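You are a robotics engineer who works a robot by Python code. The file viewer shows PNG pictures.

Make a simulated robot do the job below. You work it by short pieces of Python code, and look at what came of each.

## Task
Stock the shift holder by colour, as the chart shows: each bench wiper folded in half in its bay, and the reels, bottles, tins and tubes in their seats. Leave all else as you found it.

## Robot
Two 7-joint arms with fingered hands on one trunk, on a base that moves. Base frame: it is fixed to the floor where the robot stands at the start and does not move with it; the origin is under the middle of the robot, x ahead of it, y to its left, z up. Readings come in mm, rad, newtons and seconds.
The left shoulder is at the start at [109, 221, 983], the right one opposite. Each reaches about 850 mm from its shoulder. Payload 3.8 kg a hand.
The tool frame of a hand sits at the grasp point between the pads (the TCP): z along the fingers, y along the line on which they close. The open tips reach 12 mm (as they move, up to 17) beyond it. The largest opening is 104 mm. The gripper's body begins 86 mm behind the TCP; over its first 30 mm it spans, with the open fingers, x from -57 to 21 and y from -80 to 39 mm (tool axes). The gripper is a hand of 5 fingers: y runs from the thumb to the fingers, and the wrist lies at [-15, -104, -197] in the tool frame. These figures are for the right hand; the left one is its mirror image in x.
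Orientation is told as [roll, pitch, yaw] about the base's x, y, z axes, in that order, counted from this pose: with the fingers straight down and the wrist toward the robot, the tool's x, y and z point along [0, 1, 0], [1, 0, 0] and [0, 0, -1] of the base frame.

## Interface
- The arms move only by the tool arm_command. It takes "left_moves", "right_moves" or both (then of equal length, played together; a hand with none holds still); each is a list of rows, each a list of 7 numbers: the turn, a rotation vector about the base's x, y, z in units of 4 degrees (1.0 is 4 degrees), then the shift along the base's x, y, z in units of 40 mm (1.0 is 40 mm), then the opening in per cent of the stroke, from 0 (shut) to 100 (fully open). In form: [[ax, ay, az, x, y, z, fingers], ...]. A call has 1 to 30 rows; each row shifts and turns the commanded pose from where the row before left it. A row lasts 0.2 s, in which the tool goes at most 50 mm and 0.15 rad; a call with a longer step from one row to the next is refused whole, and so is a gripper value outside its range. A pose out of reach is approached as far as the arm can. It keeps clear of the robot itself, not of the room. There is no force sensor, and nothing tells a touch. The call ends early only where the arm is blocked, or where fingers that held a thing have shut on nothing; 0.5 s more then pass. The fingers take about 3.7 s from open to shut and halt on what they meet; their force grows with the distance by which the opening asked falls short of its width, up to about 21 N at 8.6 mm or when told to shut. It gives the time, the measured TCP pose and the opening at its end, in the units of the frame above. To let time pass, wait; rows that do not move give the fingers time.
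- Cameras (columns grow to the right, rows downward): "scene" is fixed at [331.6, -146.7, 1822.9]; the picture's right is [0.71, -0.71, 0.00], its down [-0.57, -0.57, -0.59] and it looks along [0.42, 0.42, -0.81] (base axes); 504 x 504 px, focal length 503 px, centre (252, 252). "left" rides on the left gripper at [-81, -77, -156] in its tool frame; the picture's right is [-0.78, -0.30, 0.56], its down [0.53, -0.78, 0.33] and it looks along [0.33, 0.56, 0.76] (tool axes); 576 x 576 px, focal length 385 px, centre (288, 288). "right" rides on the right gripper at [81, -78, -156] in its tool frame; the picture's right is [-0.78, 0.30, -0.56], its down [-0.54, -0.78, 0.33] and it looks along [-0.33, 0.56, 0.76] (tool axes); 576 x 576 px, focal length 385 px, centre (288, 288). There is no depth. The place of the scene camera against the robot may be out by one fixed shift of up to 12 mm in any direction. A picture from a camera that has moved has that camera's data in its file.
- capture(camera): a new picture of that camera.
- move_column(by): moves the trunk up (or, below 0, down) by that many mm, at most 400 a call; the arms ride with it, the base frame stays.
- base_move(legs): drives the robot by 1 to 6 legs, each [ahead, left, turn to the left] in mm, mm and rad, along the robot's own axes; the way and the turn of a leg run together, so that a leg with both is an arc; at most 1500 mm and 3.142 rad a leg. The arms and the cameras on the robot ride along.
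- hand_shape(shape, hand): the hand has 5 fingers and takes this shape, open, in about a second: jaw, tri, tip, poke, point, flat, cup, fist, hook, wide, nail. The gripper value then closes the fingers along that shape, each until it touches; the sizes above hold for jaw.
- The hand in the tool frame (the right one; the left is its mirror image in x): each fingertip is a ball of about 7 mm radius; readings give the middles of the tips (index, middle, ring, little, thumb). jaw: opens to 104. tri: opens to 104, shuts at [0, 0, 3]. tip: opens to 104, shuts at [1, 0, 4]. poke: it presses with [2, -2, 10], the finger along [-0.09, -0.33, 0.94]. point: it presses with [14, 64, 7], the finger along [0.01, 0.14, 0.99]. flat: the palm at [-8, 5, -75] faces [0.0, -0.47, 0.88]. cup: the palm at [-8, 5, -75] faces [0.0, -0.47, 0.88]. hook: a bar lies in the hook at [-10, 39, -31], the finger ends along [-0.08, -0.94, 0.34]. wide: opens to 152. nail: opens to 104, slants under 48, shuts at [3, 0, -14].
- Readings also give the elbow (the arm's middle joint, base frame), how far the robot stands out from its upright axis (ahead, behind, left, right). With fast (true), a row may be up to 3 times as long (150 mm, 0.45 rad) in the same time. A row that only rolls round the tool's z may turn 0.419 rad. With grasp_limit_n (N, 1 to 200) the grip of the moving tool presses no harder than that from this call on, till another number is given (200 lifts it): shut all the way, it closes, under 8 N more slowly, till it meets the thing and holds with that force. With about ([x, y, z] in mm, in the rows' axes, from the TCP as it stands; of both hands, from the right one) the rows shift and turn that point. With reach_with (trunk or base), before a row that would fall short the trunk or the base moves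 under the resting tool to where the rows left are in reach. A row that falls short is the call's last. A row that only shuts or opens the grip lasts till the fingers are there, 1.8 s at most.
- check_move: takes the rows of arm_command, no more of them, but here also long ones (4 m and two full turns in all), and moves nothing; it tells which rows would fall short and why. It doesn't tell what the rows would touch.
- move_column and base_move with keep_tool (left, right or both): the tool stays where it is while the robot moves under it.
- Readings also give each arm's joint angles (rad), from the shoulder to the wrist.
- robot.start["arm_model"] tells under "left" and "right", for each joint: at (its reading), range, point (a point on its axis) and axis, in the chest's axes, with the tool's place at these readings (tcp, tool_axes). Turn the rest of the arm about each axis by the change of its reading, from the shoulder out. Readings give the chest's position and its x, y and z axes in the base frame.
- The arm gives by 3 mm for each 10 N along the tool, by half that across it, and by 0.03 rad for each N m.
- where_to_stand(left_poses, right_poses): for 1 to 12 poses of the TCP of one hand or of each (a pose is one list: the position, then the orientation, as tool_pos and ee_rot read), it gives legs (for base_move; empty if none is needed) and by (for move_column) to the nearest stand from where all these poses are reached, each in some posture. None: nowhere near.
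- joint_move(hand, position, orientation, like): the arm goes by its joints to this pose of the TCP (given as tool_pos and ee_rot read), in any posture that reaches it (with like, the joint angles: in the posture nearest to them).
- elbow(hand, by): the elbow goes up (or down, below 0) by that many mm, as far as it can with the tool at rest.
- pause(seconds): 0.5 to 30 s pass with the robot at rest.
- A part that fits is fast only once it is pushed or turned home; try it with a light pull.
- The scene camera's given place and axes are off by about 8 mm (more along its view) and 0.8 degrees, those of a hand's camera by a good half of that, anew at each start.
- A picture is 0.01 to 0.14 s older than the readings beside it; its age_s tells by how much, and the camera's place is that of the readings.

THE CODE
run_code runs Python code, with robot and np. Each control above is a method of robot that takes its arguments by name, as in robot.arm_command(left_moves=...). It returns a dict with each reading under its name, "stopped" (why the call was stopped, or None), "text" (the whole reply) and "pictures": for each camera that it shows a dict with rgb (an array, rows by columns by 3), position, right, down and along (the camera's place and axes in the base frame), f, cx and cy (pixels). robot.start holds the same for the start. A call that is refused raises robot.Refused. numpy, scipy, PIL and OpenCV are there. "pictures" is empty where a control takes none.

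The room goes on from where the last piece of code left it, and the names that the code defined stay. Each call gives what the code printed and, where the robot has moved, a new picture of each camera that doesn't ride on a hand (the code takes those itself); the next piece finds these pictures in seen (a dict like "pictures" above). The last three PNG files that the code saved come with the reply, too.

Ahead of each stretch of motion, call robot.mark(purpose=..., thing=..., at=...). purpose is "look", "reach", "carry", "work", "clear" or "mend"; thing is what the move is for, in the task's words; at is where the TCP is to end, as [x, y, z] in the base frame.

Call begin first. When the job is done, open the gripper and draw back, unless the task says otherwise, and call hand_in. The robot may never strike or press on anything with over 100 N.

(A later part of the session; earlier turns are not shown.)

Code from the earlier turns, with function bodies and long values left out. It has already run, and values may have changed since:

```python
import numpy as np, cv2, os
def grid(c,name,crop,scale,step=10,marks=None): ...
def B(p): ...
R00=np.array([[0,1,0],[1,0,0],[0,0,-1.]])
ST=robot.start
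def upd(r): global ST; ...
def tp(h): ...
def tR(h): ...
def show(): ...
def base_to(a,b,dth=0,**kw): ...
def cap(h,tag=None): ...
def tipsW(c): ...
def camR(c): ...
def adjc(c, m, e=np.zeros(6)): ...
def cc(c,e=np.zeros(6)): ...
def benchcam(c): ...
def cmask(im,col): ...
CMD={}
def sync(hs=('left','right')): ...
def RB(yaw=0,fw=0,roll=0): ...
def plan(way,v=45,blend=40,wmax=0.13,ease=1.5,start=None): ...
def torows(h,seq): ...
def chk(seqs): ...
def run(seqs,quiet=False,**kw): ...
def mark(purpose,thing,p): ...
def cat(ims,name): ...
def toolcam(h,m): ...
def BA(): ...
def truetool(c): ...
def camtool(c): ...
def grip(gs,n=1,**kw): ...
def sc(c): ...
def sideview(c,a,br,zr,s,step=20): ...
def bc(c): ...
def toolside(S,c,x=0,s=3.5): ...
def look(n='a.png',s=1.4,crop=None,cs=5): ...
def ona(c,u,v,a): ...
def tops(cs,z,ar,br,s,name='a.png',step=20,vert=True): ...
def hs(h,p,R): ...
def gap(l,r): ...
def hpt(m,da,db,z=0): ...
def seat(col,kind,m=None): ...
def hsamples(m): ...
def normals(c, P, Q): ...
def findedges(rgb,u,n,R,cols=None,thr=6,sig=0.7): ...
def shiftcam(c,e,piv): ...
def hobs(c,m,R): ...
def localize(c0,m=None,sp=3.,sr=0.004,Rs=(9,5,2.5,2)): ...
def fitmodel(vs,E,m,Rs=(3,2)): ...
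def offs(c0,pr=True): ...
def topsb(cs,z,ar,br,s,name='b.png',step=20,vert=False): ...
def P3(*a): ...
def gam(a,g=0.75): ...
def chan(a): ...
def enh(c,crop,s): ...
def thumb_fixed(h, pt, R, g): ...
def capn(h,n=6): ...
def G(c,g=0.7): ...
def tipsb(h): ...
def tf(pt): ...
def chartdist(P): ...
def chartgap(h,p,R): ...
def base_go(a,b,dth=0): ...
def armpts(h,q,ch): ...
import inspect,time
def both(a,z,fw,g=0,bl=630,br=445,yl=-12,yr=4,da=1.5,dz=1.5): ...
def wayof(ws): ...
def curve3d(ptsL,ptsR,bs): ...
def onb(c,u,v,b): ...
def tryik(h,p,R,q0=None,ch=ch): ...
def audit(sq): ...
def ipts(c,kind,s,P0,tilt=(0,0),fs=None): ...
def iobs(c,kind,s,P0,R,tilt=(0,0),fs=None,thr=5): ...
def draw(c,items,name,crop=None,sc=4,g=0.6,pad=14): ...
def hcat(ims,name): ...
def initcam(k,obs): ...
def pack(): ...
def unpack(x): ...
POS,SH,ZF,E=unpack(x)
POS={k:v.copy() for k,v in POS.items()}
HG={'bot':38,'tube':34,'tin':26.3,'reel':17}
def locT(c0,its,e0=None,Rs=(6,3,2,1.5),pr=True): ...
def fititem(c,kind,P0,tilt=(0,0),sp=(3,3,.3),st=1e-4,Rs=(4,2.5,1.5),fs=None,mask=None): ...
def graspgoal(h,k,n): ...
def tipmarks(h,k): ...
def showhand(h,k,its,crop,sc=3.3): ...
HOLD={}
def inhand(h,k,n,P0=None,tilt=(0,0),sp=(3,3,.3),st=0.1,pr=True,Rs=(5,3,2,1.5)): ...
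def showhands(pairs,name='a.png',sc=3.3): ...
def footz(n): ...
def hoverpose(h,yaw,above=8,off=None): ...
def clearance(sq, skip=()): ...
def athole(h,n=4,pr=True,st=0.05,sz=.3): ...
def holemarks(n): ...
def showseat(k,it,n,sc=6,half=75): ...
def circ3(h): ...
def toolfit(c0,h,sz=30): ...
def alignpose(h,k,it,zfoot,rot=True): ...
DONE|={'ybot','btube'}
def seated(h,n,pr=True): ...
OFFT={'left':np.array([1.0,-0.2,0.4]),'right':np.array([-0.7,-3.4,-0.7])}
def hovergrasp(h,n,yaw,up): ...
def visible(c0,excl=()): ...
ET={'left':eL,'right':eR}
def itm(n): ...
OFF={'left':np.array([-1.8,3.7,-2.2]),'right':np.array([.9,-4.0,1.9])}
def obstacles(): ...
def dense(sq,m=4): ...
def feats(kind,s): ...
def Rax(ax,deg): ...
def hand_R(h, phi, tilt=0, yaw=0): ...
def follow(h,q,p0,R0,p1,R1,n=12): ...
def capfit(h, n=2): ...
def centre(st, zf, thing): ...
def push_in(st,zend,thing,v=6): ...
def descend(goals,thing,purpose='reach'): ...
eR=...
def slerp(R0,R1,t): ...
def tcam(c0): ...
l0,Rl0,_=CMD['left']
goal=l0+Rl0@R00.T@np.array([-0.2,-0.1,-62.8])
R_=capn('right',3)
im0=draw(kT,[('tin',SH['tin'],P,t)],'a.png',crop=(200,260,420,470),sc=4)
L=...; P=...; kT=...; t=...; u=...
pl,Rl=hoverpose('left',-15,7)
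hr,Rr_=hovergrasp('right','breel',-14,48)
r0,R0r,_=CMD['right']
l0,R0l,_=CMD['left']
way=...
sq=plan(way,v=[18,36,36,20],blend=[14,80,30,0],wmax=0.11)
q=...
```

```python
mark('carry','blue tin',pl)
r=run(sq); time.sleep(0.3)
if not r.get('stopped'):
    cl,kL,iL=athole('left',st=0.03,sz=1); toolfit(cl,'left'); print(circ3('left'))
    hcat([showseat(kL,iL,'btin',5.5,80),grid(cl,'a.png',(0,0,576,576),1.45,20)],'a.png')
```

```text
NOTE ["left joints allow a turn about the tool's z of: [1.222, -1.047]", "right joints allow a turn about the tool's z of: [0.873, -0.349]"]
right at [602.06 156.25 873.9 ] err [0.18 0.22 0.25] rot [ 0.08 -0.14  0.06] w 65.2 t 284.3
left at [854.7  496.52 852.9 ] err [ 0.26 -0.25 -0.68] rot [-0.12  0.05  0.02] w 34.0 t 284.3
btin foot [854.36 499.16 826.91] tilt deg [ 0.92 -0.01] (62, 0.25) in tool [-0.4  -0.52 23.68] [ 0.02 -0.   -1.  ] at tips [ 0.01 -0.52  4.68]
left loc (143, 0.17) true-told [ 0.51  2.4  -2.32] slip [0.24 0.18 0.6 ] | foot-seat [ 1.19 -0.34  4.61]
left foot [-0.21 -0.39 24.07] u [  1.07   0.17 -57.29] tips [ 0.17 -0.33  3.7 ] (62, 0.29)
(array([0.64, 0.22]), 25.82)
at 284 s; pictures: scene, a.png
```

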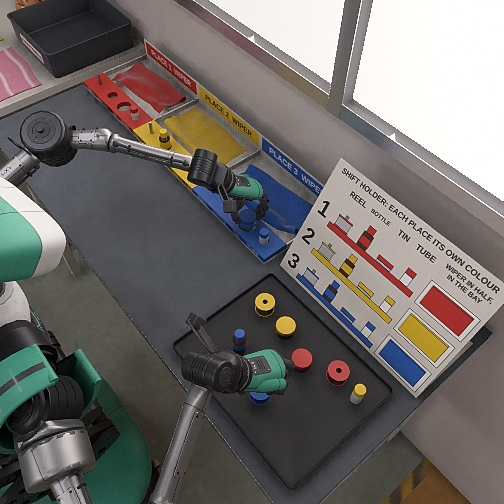

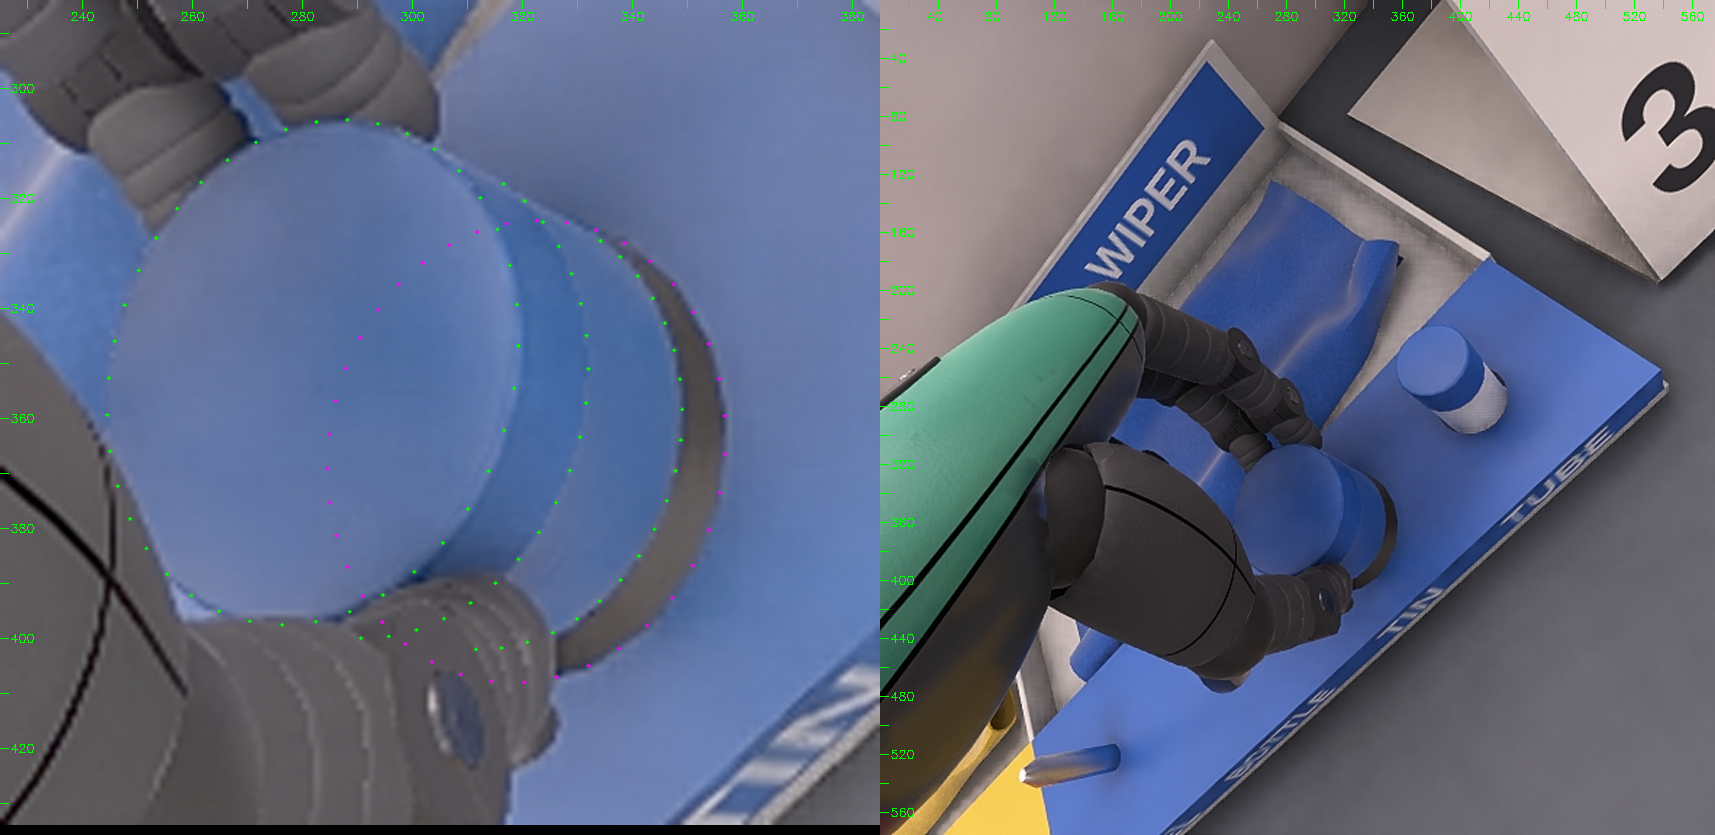

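```python
def tinstop(h): return 822.3+10.7+1.1-HOLD[h]['P'][2]
st=centre({'left':(kL,iL)},824.6,'blue tin')
hcat([showseat(*st['left'],'btin')],'a.png')
if all(np.linalg.norm((it[2]-seat(HOLD[h]['n'][0],HOLD[h]['n'][1:]))[:2])<1.5 for h,(k,it) in st.items()):
    print(tinstop('left'))
    push_in(st,{'left':tinstop('left')},'blue tin',v=5)
    d,q,c0=capfit('left')
    if np.abs(d).max()<2.5:
        mark('clear','blue tin',CMD['left'][0]); grip({'left':55},1); DONE.add('btin'); HOLD.pop('left')
        cl,kL,iL=seated('left','btin'); hcat([showseat(kL,iL,'btin',5,90)],'b.png')
```

```text
left foot-seat [ 0.96 -0.49  5.04]
NOTE ["left joints allow a turn about the tool's z of: [1.222, -1.222]"]
btin foot [852.93 499.86 824.17] tilt deg [ 0.57 -0.39] (62, 0.29) in tool [-0.31 -0.62 23.69] [ 0.02  0.   -1.  ] at tips [ 0.01 -0.53  4.69]
left loc (146, 0.19) true-told [ 0.22  2.2  -2.05] slip [ 0.08 -0.11  0.01] | foot-seat [-0.24  0.36  1.87]
810.4149875401652
left foot-seat [-0.47  0.21  2.3 ]
NOTE ["left joints allow a turn about the tool's z of: [1.222, -1.222]"]
left at [853.97 496.84 835.8 ] err [ 0.38 -0.2  -0.86] rot [-0.05  0.3   0.02] w 34.0 t 286.5
left top moved in tool [0.39 0.35 0.69] (45, 0.23)
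NOTE ["left joints allow a turn about the tool's z of: [1.222, -1.222]"]
left at [853.97 496.84 836.3 ] err [ 0.38 -0.2  -0.36] rot [0.06 0.27 0.02] w 58.0 t 288.1
btin foot-seat [1.71 0.39 0.2 ] tilt [-0.28 -0.93] (51, 0.22) (135, 0.25)
at 288 s; pictures: scene, a.png, b.png
```

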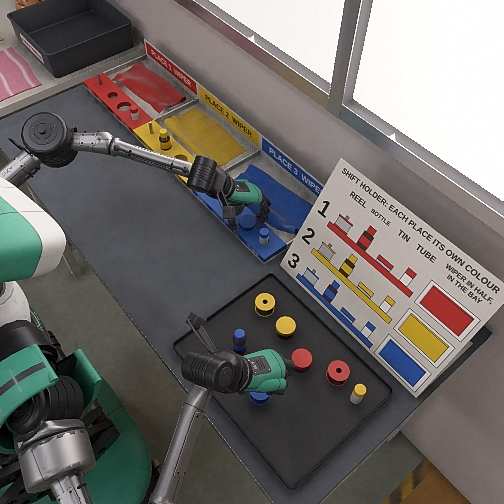

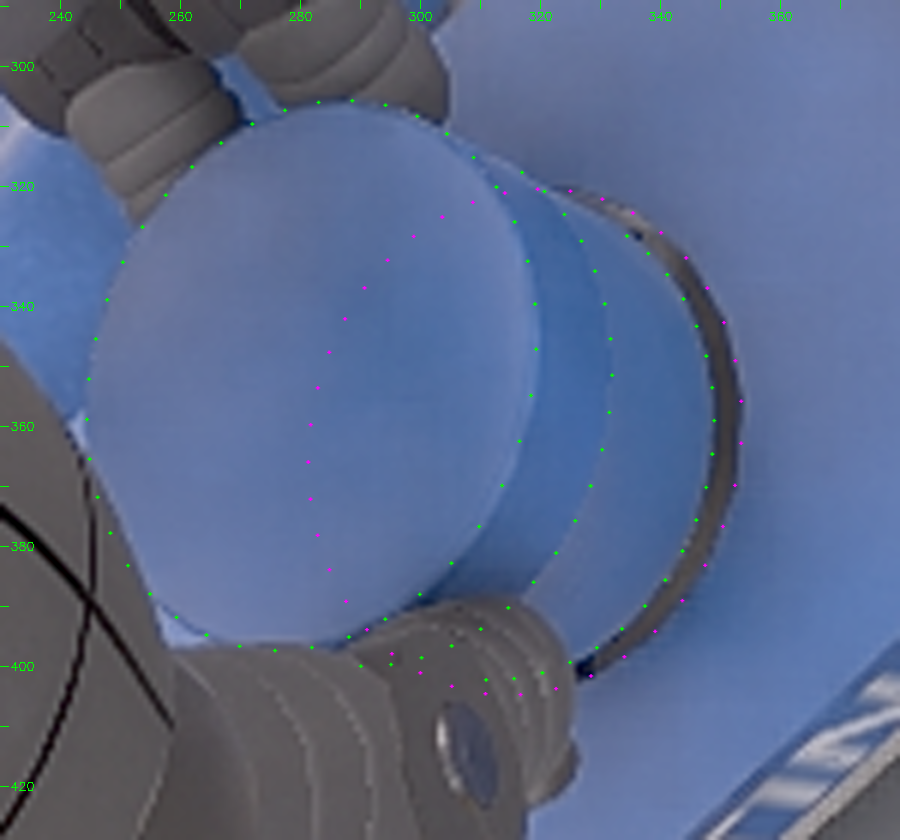

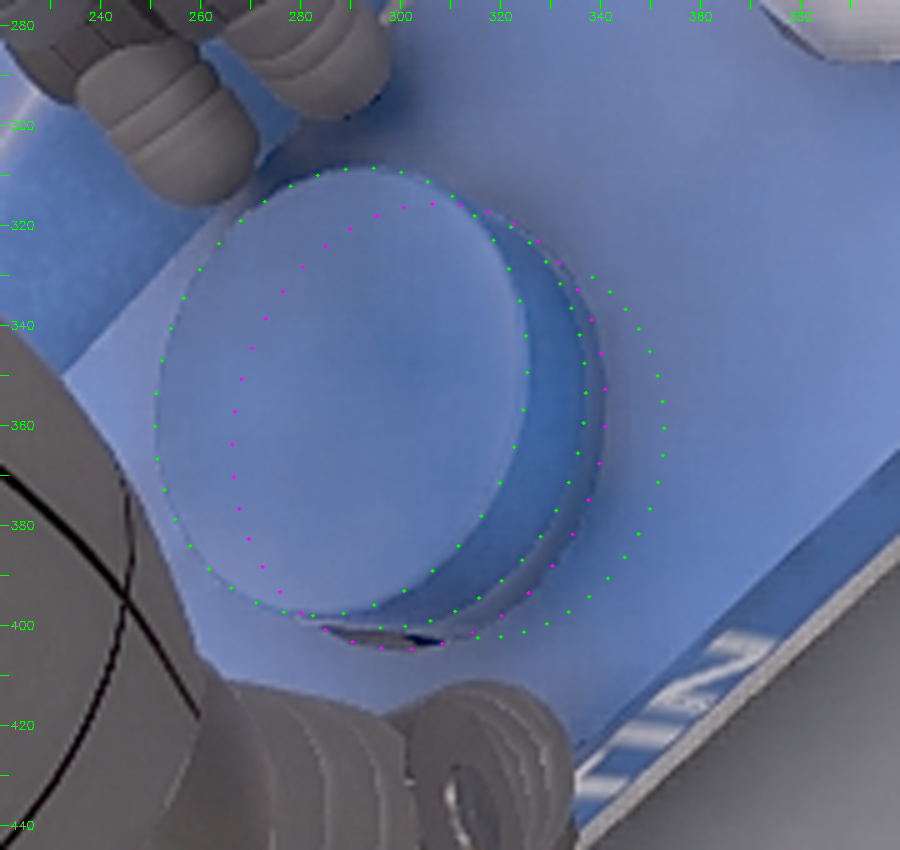

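```python
OFFT['left']=np.array([1.8,0.7,0.0])
hl,Rl=hovergrasp('left','yreel',-42,48); l0=CMD['left'][0]
way={'left':[(l0+[0,0,62],None,58),(hl+[8,20,35],RB(-39),62),(hl,Rl,62)]}
sq=plan(way,v=[22,40,18],blend=[25,25,0]); audit(sq); clearance(dense(sq),skip=('btin',))
mark('reach','yellow reel',hl)
r=run(sq); time.sleep(0.3)
L=capn('left',3);R_=capn('right',3); print(visible(L),visible(R_))
kL,pL,RL,eL=locT(L,['yreel','ytin','rtin','rreel'],[2.8,-2.7,1.3,-.0066,.0066,0]); kR,pR,RR,eR=locT(R_,['breel','rtin','ytin','bbot','rreel'],eR)
dL=graspgoal('left',kL,'yreel'); dR=graspgoal('right',kR,'breel')
showhands([('left',kL,[itm('yreel')]),('right',kR,[itm('breel')])])
cat([grid(G(L,0.7),'b.png',(0,0,576,576),1.2,20),grid(G(R_,0.7),'b.png',(0,0,576,576),1.2,20)],'b.png')
```

```text
min hand gap 47.9 11 min chart gap 77.3 5
12 rows: ['every row is in reach']
clearance {'left': (24.0, 'btube', 14)}
NOTE ["left joints allow a turn about the tool's z of: [0.873, -0.698]"]
left at [736.95 297.67 872.4 ] err [ 0.11 -0.25 -0.25] rot [0.08 0.09 0.16] w 64.6 t 290.9
['yreel', 'rreel', 'ytin', 'rtin'] ['yreel', 'rreel', 'breel', 'ytin', 'rtin', 'ytube', 'bbot']
left e [ 3.36 -2.16 -0.21] [-0.49  0.31  0.  ] n 354 med 0.19 true [739.31 299.04 870.62] true-told [ 2.36  1.37 -1.78]
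right e [-1.64 -0.6  -1.14] [-0.06  0.2  -0.  ] n 483 med 0.15 true [601.45 152.98 874.05] true-told [-0.71 -3.28 -0.05]
yreel [738.97 298.46 803.88] (106, 0.22) move [ -0.53  -0.36 -46.04]
breel [601.42 152.21 803.92] (106, 0.07) move [ -0.33  -0.7  -49.43]
at 291 s; pictures: scene, a.png, b.png
```

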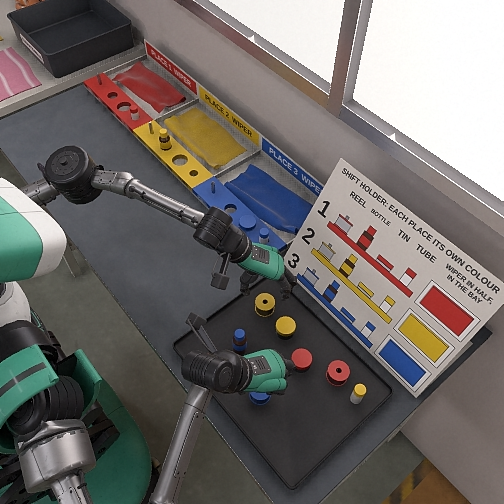

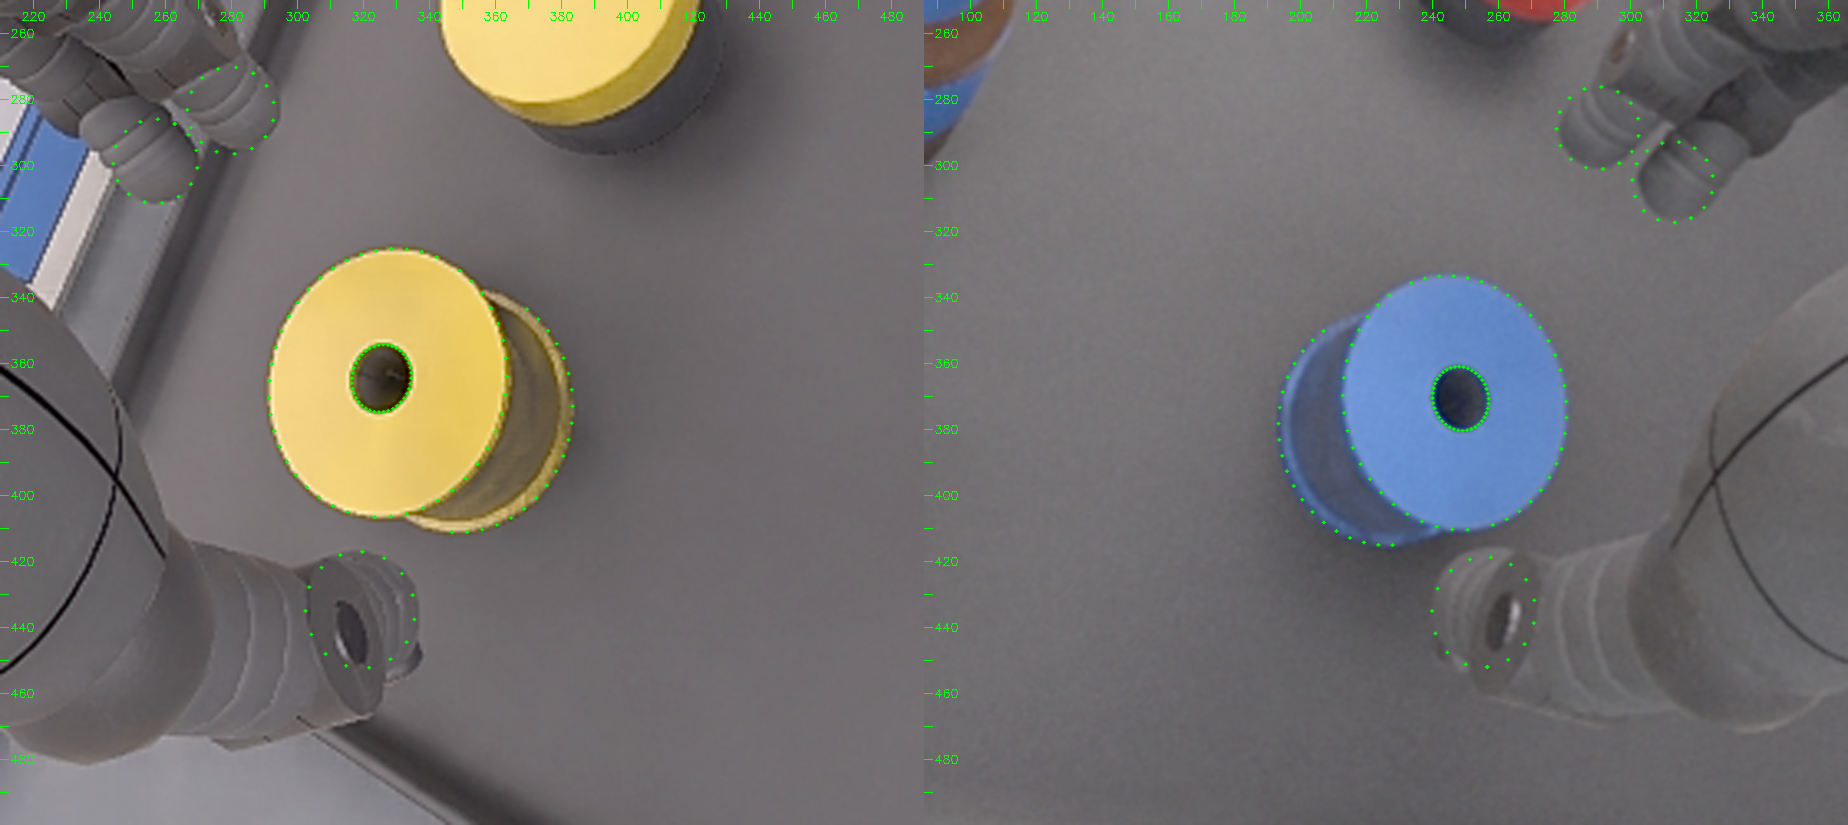

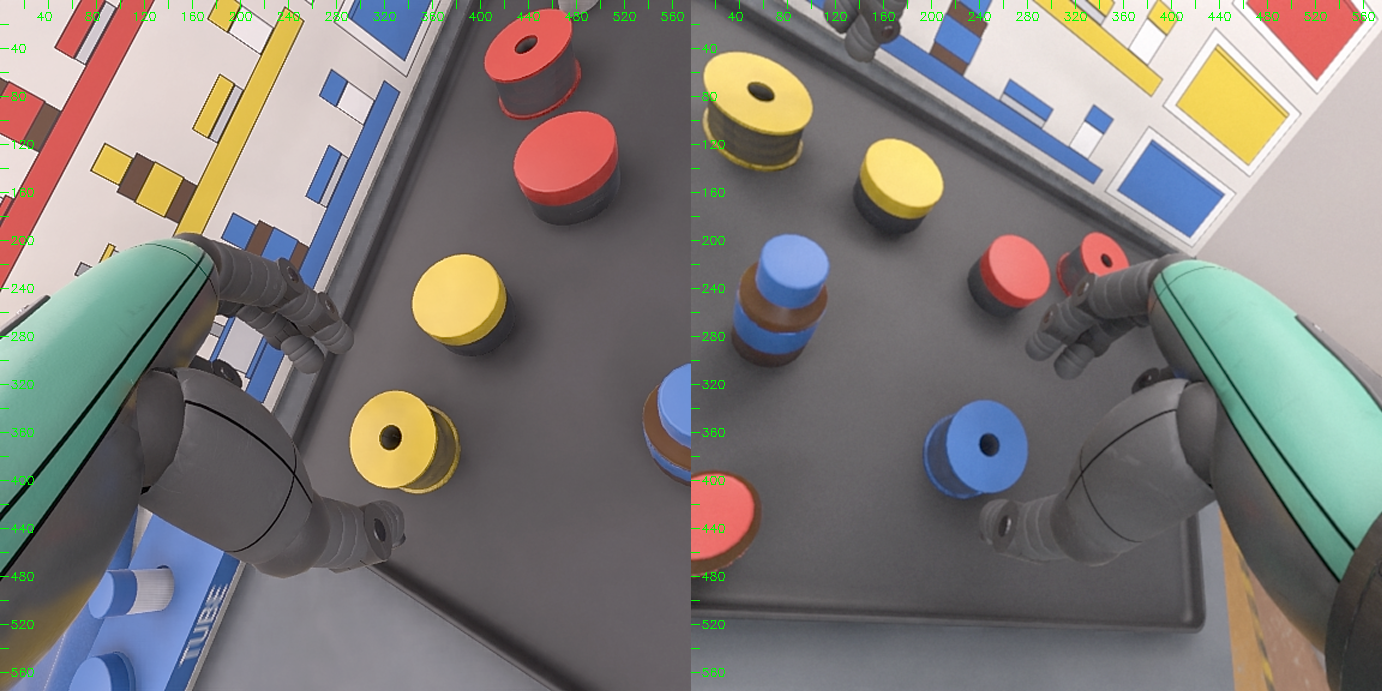

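```python
def pick(goals,thing,refs,N,lift=12):
    global kL,kR
    descend(goals,thing)
    K={}
    for h,(n,d) in goals.items():
        c0=capn(h,2); k,p,R,ET[h]=locT(c0,refs[h]+[n],ET[h]); K[h]=graspgoal(h,k,n)
    if max(np.abs(v).max() for v in K.values())>1.5: print('NOT CLOSED'); return K
    grip({h:0 for h in goals},1,grasp_limit_n=N,quiet=True); grip({h:0 for h in goals},1,quiet=True)
    for h,(n,d) in goals.items():
        c0=capn(h,3); k,p,R,ET[h]=locT(c0,refs[h],ET[h],pr=False); inhand(h,k,n,st=.03); print('w',ST[h+'_width'],circ3(h),np.array(ST[h+'_fingertips'])[[0,1,4],2])
    mark('carry',thing,CMD[list(goals)[0]][0]+[0,0,lift])
    run(plan({h:[(CMD[h][0]+[0,0,lift],None,0)] for h in goals},v=6,ease=1),quiet=True); pairs=[]
    for h,(n,d) in goals.items():
        c0=capn(h,3); k,p,R,ET[h]=locT(c0,refs[h],ET[h],pr=False); u=R@HOLD[h]['u']; P0=HOLD[h]['P'].copy()
        it=inhand(h,k,n,p+R@P0,u[:2]/u[2],st=.03,sp=(3,3,.5)); print('slip',HOLD[h]['P']-P0,'w',ST[h+'_width']); pairs.append((h,k,[it]))
    showhands(pairs)
ET={'left':eL,'right':eR}
pick({'left':('yreel',dL),'right':('breel',dR)},'yellow reel and blue reel',{'left':['ytin','rtin','rreel'],'right':['rtin','ytin','bbot']},14)
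```

```text
min hand gap 47.9 0 min chart gap 91.4 4
5 rows: ['every row is in reach']
clearance {'left': (19.7, 'ytin', 1), 'right': (24.0, 'rtin', 2)}
NOTE ["left joints allow a turn about the tool's z of: [0.873, -0.698]", "right joints allow a turn about the tool's z of: [5.585, -0.349]"]
left at [736.46 297.51 826.  ] err [ 0.15 -0.04 -0.61] rot [0.08 0.09 0.16] w 54.0 t 292.1
right at [602.12 155.65 824.1 ] err [ 0.58  0.32 -0.12] rot [ 0.17 -0.04  0.06] w 54.0 t 292.1
left e [ 3.37 -1.88 -0.56] [-0.53  0.11  0.05] n 253 med 0.24 true [738.85 299.1  823.77] true-told [ 2.38  1.59 -2.23]
yreel [739.   298.54 803.9 ] (100, 0.36) move [-0.05 -0.33  0.83]
right e [-1.85 -0.45 -1.45] [-0.07  0.22  0.05] n 390 med 0.21 true [601.38 152.58 824.05] true-told [-0.74 -3.07 -0.05]
breel [601.59 151.9  803.49] (100, 0.2) move [-0.09 -0.61  0.13]
NOTE ["left joints allow a turn about the tool's z of: [0.873, -0.698]", "right joints allow a turn about the tool's z of: [5.585, -0.349]"]
NOTE ["left joints allow a turn about the tool's z of: [0.873, -0.698]", "right joints allow a turn about the tool's z of: [5.585, -0.349]"]
yreel foot [738.18 300.07 803.97] tilt deg [ 0.05 -0.67] (96, 0.35) in tool [ 0.09 -1.12 20.32] [-0.02  0.01 -1.  ] at tips [-0.19 -0.96  3.33]
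w 35.3 (array([0.98, 0.31]), 26.21) [3.8 4.2 2.2]
breel foot [600.61 151.96 803.93] tilt deg [0.69 0.36] (94, 0.2) in tool [-0.99 -0.37 19.96] [ 0.01  0.01 -1.  ] at tips [-0.84 -0.16  2.96]
w 35.5 (array([ 1.34, -0.96]), 26.07) [4.5 4.1 3. ]
NOTE ["left joints allow a turn about the tool's z of: [0.873, -0.698]", "right joints allow a turn about the tool's z of: [1.047, -0.349]"]
yreel foot [737.82 300.71 817.02] tilt deg [ 0.07 -1.54] (96, 0.31) in tool [-0.12 -1.6  19.77] [-0.03  0.01 -1.  ] at tips [-0.58 -1.35  2.77]
slip [-0.21 -0.48 -0.56] w 35.3
breel foot [600.34 151.43 816.07] tilt deg [1.33 0.43] (96, 0.21) in tool [-0.83 -0.7  19.82] [ 0.01  0.02 -1.  ] at tips [-0.6  -0.31  2.83]
slip [ 0.16 -0.32 -0.14] w 35.5
at 296 s; pictures: scene, a.png
```

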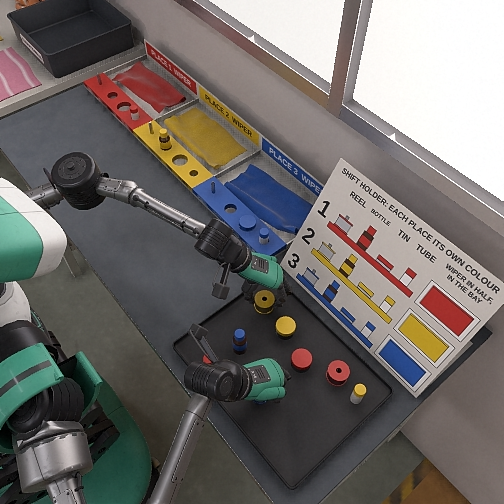

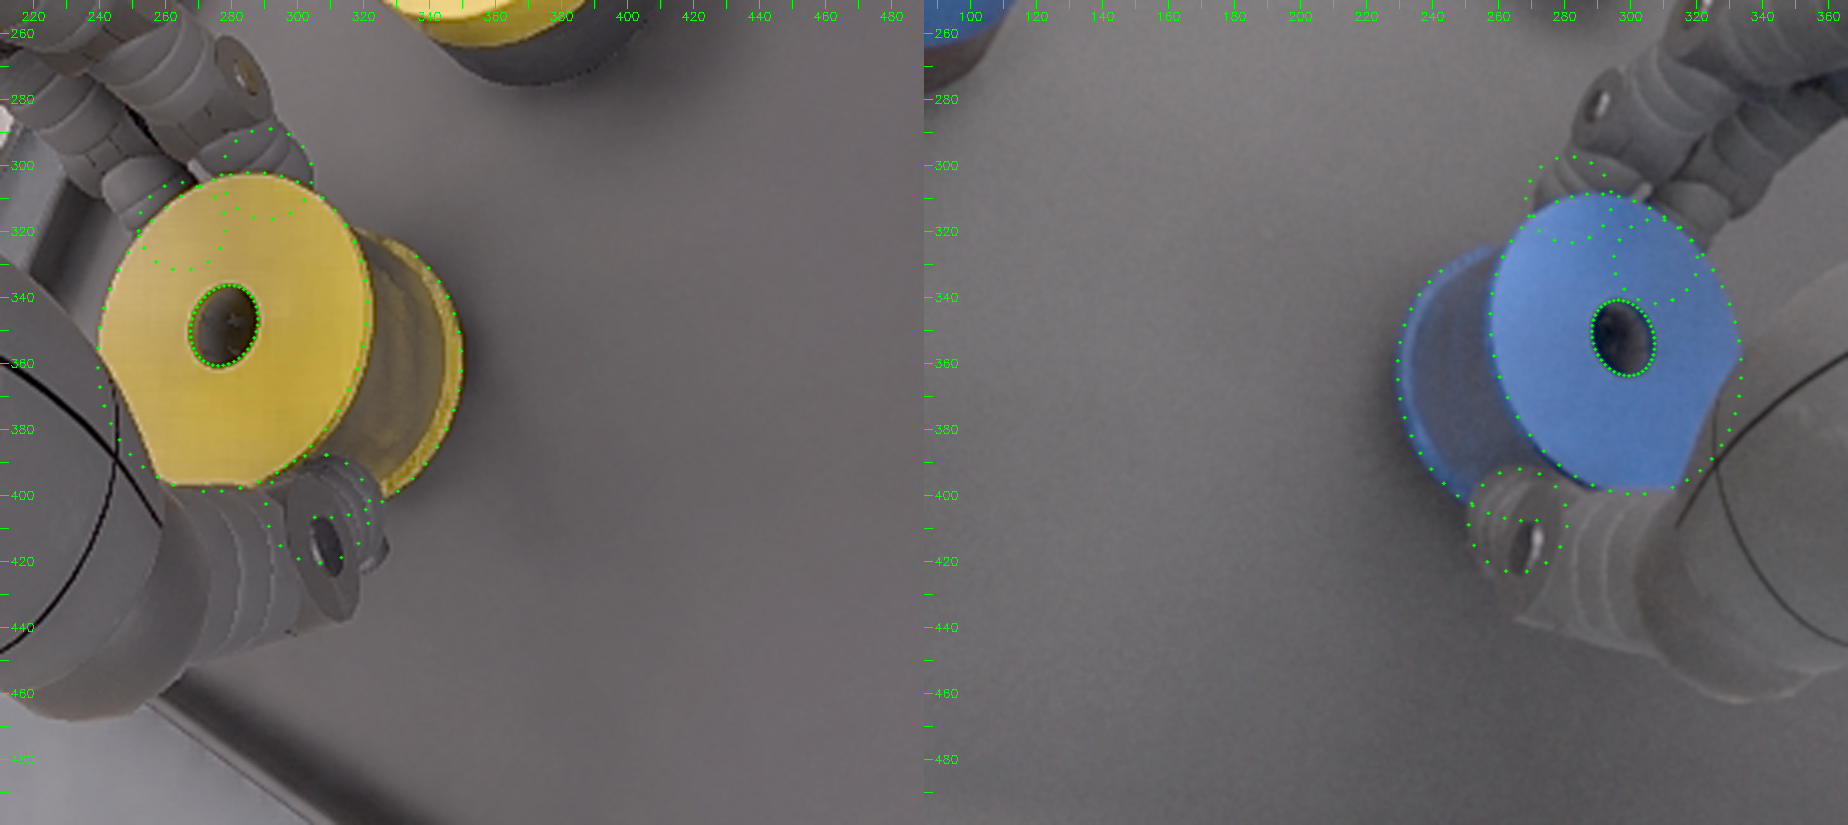

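```python
OFF={'left':np.array([-2.8,4.0,-2.6]),'right':np.array([1.0,-3.0,1.5])}
pl,Rl=hoverpose('left',2,6); pr_,Rr_=hoverpose('right',16,6); print(pl,pr_)
l0=CMD['left'][0]; r0=CMD['right'][0]
way={'left':[(l0+[-5,15,70],None,0),((745,640,935),RB(-20),0),(pl+[-10,-10,38],Rl,0),(pl,Rl,0)],
     'right':[(r0+[4,-2,95],None,0),((715,375,945),RB(0),0),(pr_+[-10,-15,34],Rr_,0),(pr_,Rr_,0)]}
sq=plan(way,v=[26,44,40,16],blend=[30,110,22,0]); audit(sq); clearance(dense(sq),skip=('ypin','bpin'))
```

```text
[858.47 930.1  891.88] [852.64 643.11 887.84]
min hand gap 47.9 0 min chart gap 100.8 0
22 rows: ['every row is in reach']
clearance {'left': (20.5, 'ytin', 0), 'right': (29.7, 'rtin', 4)}
at 296 s; pictures: scene
```

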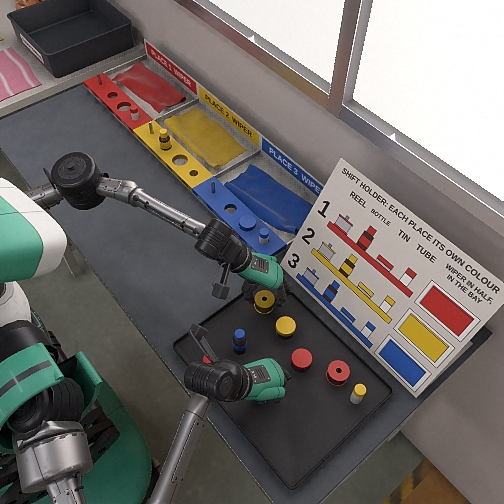

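```python
mark('carry','yellow reel and blue reel',pl)
r=run(sq); time.sleep(0.3)
def holemarks(n):
    s=seat(n[0],n[1:]); a=np.linspace(0,2*np.pi,40,endpoint=False)
    if n[1:]=='reel':
        a=a[::3]; return np.vstack([s+np.c_[4*np.cos(a),4*np.sin(a),0*a+z] for z in (0,36)])
    r={'tube':12,'tin':22,'bot':16}[n[1:]]
    return s+np.c_[r*np.cos(a),r*np.sin(a),0*a]
if not r.get('stopped'):
    cl,kL,iL=athole('left',st=.03,sz=.5); cr,kR,iR=athole('right',st=.03,sz=.5); toolfit(cl,'left'); toolfit(cr,'right')
    hcat([showseat(kL,iL,'yreel',5.5,85),showseat(kR,iR,'breel',5.5,85)],'a.png')
    cat([grid(cl,'b.png',(0,0,576,576),1.4,20),grid(cr,'b.png',(0,0,576,576),1.4,20)],'b.png')
```

```text
NOTE ["left joints allow a turn about the tool's z of: [1.047, -1.745]", "right joints allow a turn about the tool's z of: [0.873, -0.349]"]
left at [859.24 930.32 891.1 ] err [ 0.76  0.21 -0.78] rot [-0.11  0.25 -0.08] w 35.3 t 301.2
right at [853.4  643.37 888.6 ] err [0.76 0.26 0.76] rot [-0.14 -0.   -0.08] w 35.5 t 301.2
yreel foot [855.18 933.06 868.83] tilt deg [0.87 0.17] (93, 0.37) in tool [-0.28 -1.74 19.81] [-0.03  0.02 -1.  ] at tips [-0.8  -1.4   2.82]
left loc (218, 0.12) true-told [-2.45  3.73 -2.47] slip [-0.16 -0.14  0.04] | foot-seat [ 0.79 -0.34 46.53]
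breel foot [855.22 636.83 870.67] tilt deg [-0.92  4.36] (90, 0.37) in tool [-2.34 -0.97 19.74] [ 0.08  0.03 -1.  ] at tips [-1.   -0.46  2.8 ]
right loc (260, 0.13) true-told [ 1.65 -4.2   1.83] slip [-1.52 -0.27 -0.08] | foot-seat [ 1.66 -2.67 48.37]
left foot [-0.01 -0.94 20.55] u [ -1.41   0.38 -57.28] tips [-0.42 -0.82  3.7 ] (95, 0.41)
right foot [-2.06 -1.15 18.89] u [  4.8    1.01 -57.09] tips [-0.78 -0.88  3.7 ] (90, 0.25)
at 301 s; pictures: scene, a.png, b.png
```

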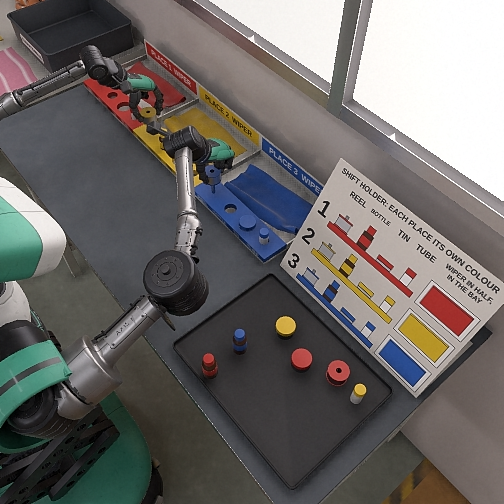

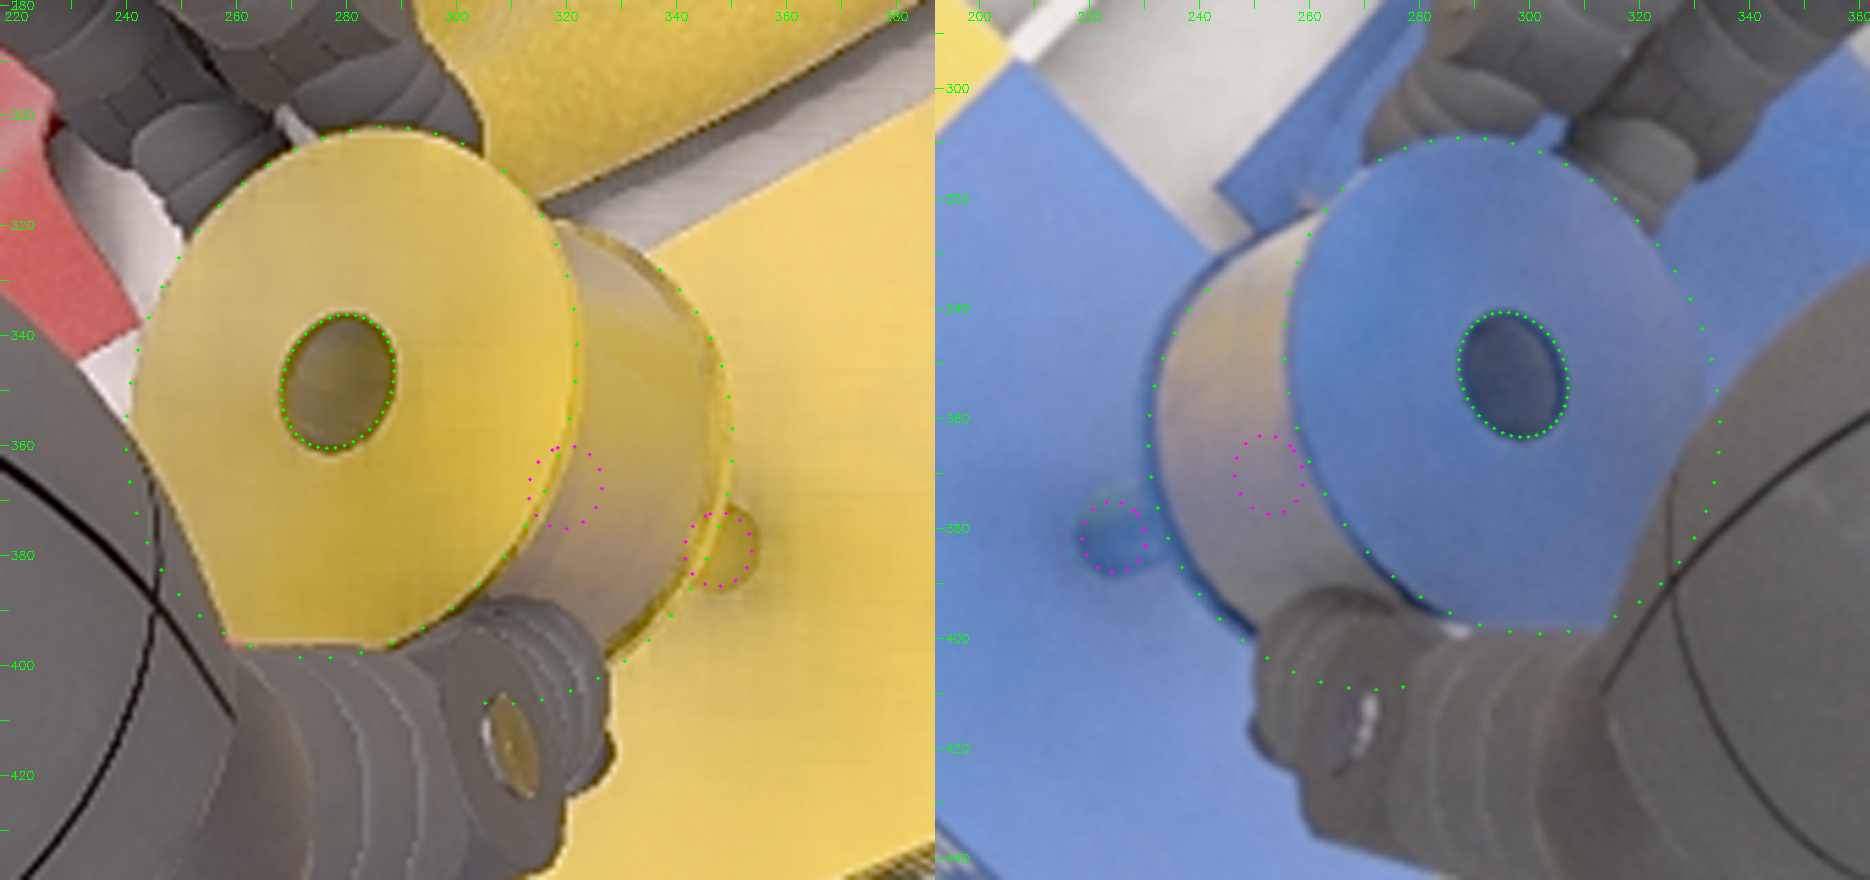

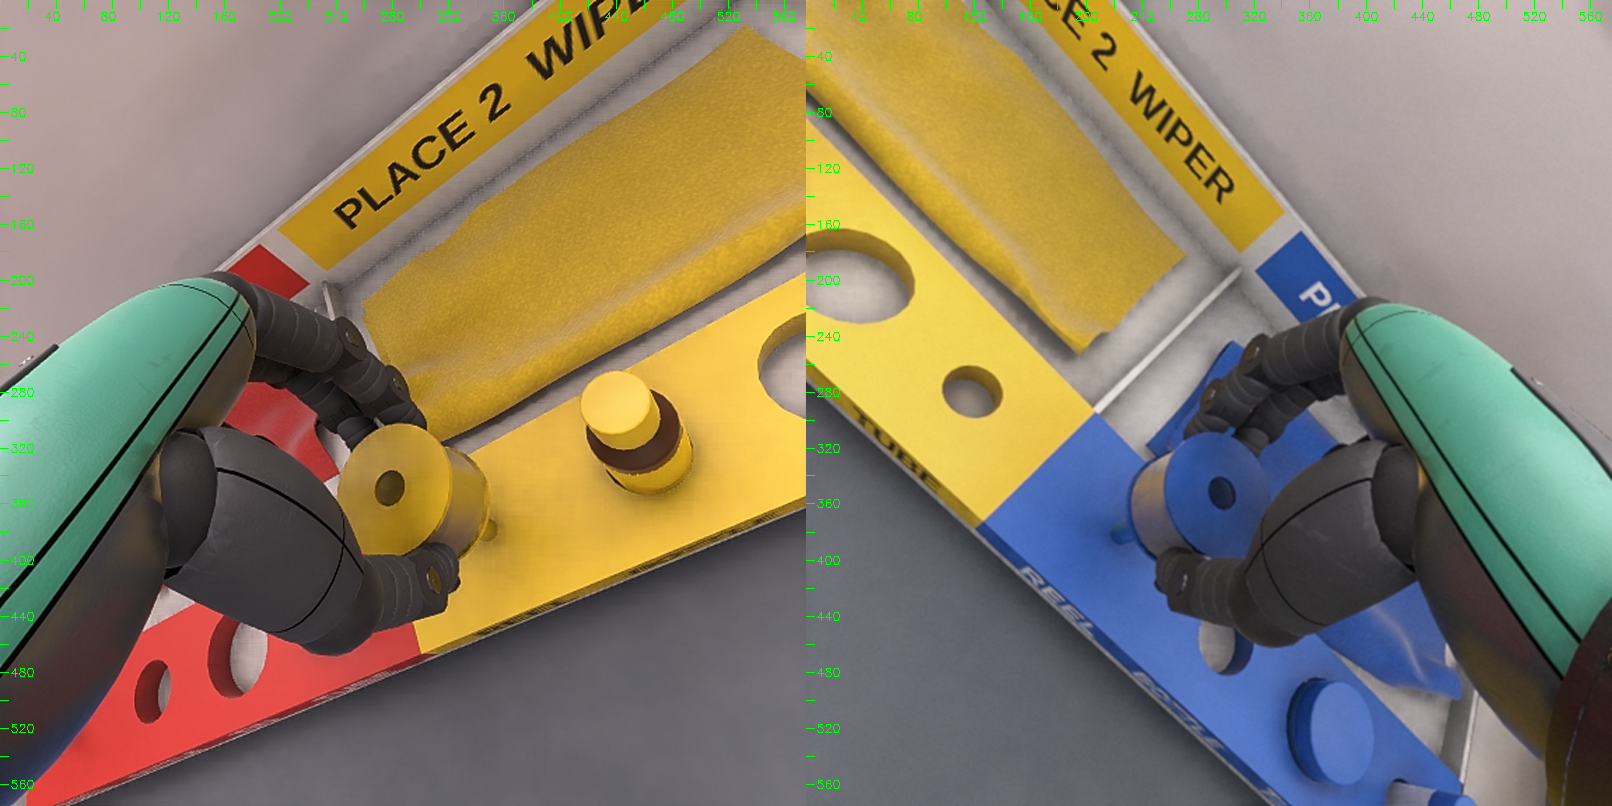

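```python
st=centre({'left':(kL,iL),'right':(kR,iR)},864.5,'yellow reel and blue reel')
hcat([showseat(*st['left'],'yreel',5.5,85),showseat(*st['right'],'breel',5.5,85)],'a.png')
```

```text
left foot-seat [ 0.61 -0.53 46.96]
right foot-seat [ 1.4  -2.53 48.81]
NOTE ["left joints allow a turn about the tool's z of: [1.047, -1.92]", "right joints allow a turn about the tool's z of: [0.873, -0.349]"]
yreel foot [854.58 933.36 864.3 ] tilt deg [ 0.04 -0.34] (93, 0.35) in tool [-0.33 -1.83 19.8 ] [-0.03  0.02 -1.  ] at tips [-0.85 -1.45  2.81]
left loc (217, 0.13) true-told [-2.86  3.67 -2.28] slip [-0.05 -0.09 -0.01] | foot-seat [ 0.2  -0.03 42.  ]
breel foot [853.68 638.65 864.38] tilt deg [-0.86 -0.  ] (90, 0.32) in tool [-2.55 -0.5  19.73] [ 0.08  0.01 -1.  ] at tips [-1.12 -0.29  2.79]
right loc (265, 0.1) true-told [ 1.75 -4.33  1.76] slip [-0.2   0.47 -0.01] | foot-seat [ 0.12 -0.85 42.08]
at 302 s; pictures: scene, a.png
```

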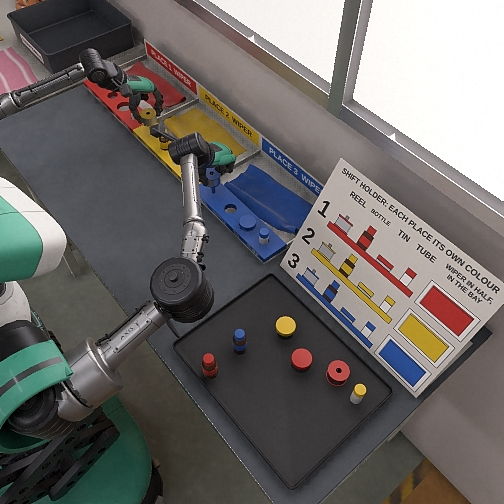

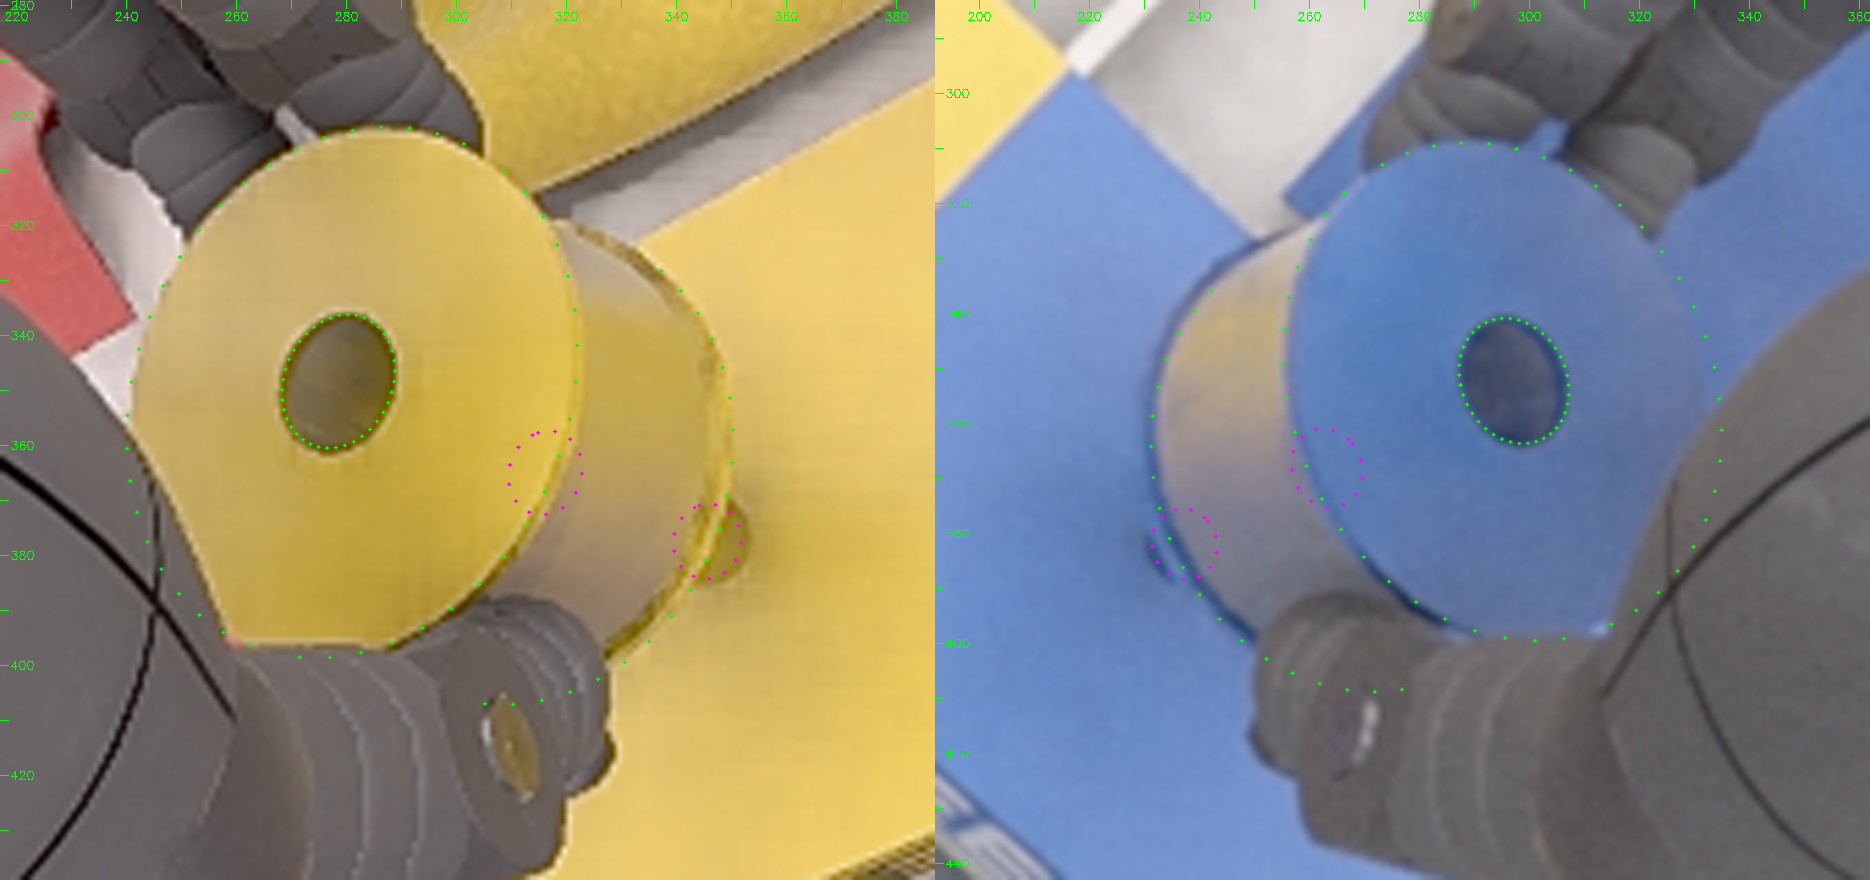

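```python
push_in(st,{'left':852,'right':852},'yellow reel and blue reel')
ds=[capfit(h)[0] for h in st]
if max(np.abs(d).max() for d in ds)<2.2 and max(abs((B(tp(h))-CMD[h][0])[2]) for h in st)<1.6:
    mark('carry','yellow reel and blue reel',CMD['left'][0]-[0,0,29.2])
    run(plan({h:[(CMD[h][0]-[0,0,29.2],None,0)] for h in st},v=9,ease=1.5))
    ds=[capfit(h)[0] for h in st]
    if max(np.abs(d).max() for d in ds)<3:
        mark('clear','yellow reel and blue reel',CMD['left'][0]); grip({'left':58,'right':58},1); DONE|={'yreel','breel'}; HOLD.clear()
        cl,kL,iL=seated('left','yreel'); cr,kR,iR=seated('right','breel')
        hcat([showseat(kL,iL,'yreel',5,90),showseat(kR,iR,'breel',5,90)],'a.png')
```

```text
left foot-seat [ 0.01 -0.22 42.43]
right foot-seat [-0.13 -0.74 42.54]
NOTE ["left joints allow a turn about the tool's z of: [1.047, -1.92]", "right joints allow a turn about the tool's z of: [0.873, -0.349]"]
left at [858.46 931.04 873.9 ] err [ 0.89  0.24 -0.52] rot [ 0.22  0.22 -0.07] w 35.3 t 303.9
right at [852.3  644.26 870.  ] err [ 0.61 -0.64  1.5 ] rot [-0.25  0.11 -0.03] w 35.5 t 303.9
left top moved in tool [0.23 0.16 0.27] (79, 0.32)
right top moved in tool [ 0.81 -0.74 -1.15] (76, 0.16)
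NOTE ["left joints allow a turn about the tool's z of: [1.047, -1.92]", "right joints allow a turn about the tool's z of: [1.047, -0.524]"]
left at [858.68 930.86 845.3 ] err [1.11 0.06 0.08] rot [ 0.1   0.21 -0.19] w 35.1 t 305.3
right at [852.37 644.57 841.3 ] err [ 0.68 -0.33  2.  ] rot [-0.12  0.09 -0.03] w 34.6 t 305.3
left top moved in tool [1.23 1.09 1.66] (76, 0.4)
right top moved in tool [-0.08  0.43  1.13] (70, 0.48)
NOTE ["left joints allow a turn about the tool's z of: [1.047, -1.92]", "right joints allow a turn about the tool's z of: [1.047, -0.524]"]
left at [858.44 931.24 845.  ] err [ 0.87  0.44 -0.22] rot [ 0.1   0.21 -0.19] w 60.2 t 307.0
right at [851.42 644.98 840.1 ] err [-0.26  0.08  0.8 ] rot [-0.12  0.09 -0.03] w 61.0 t 307.0
yreel foot-seat [-0.01  0.77  0.24] tilt [0.71 0.43] (96, 0.36) (144, 0.14)
breel foot-seat [-0.19  0.82 -0.68] tilt [ 1.37 -0.48] (76, 0.3) (224, 0.1)
at 307 s; pictures: scene, a.png
```

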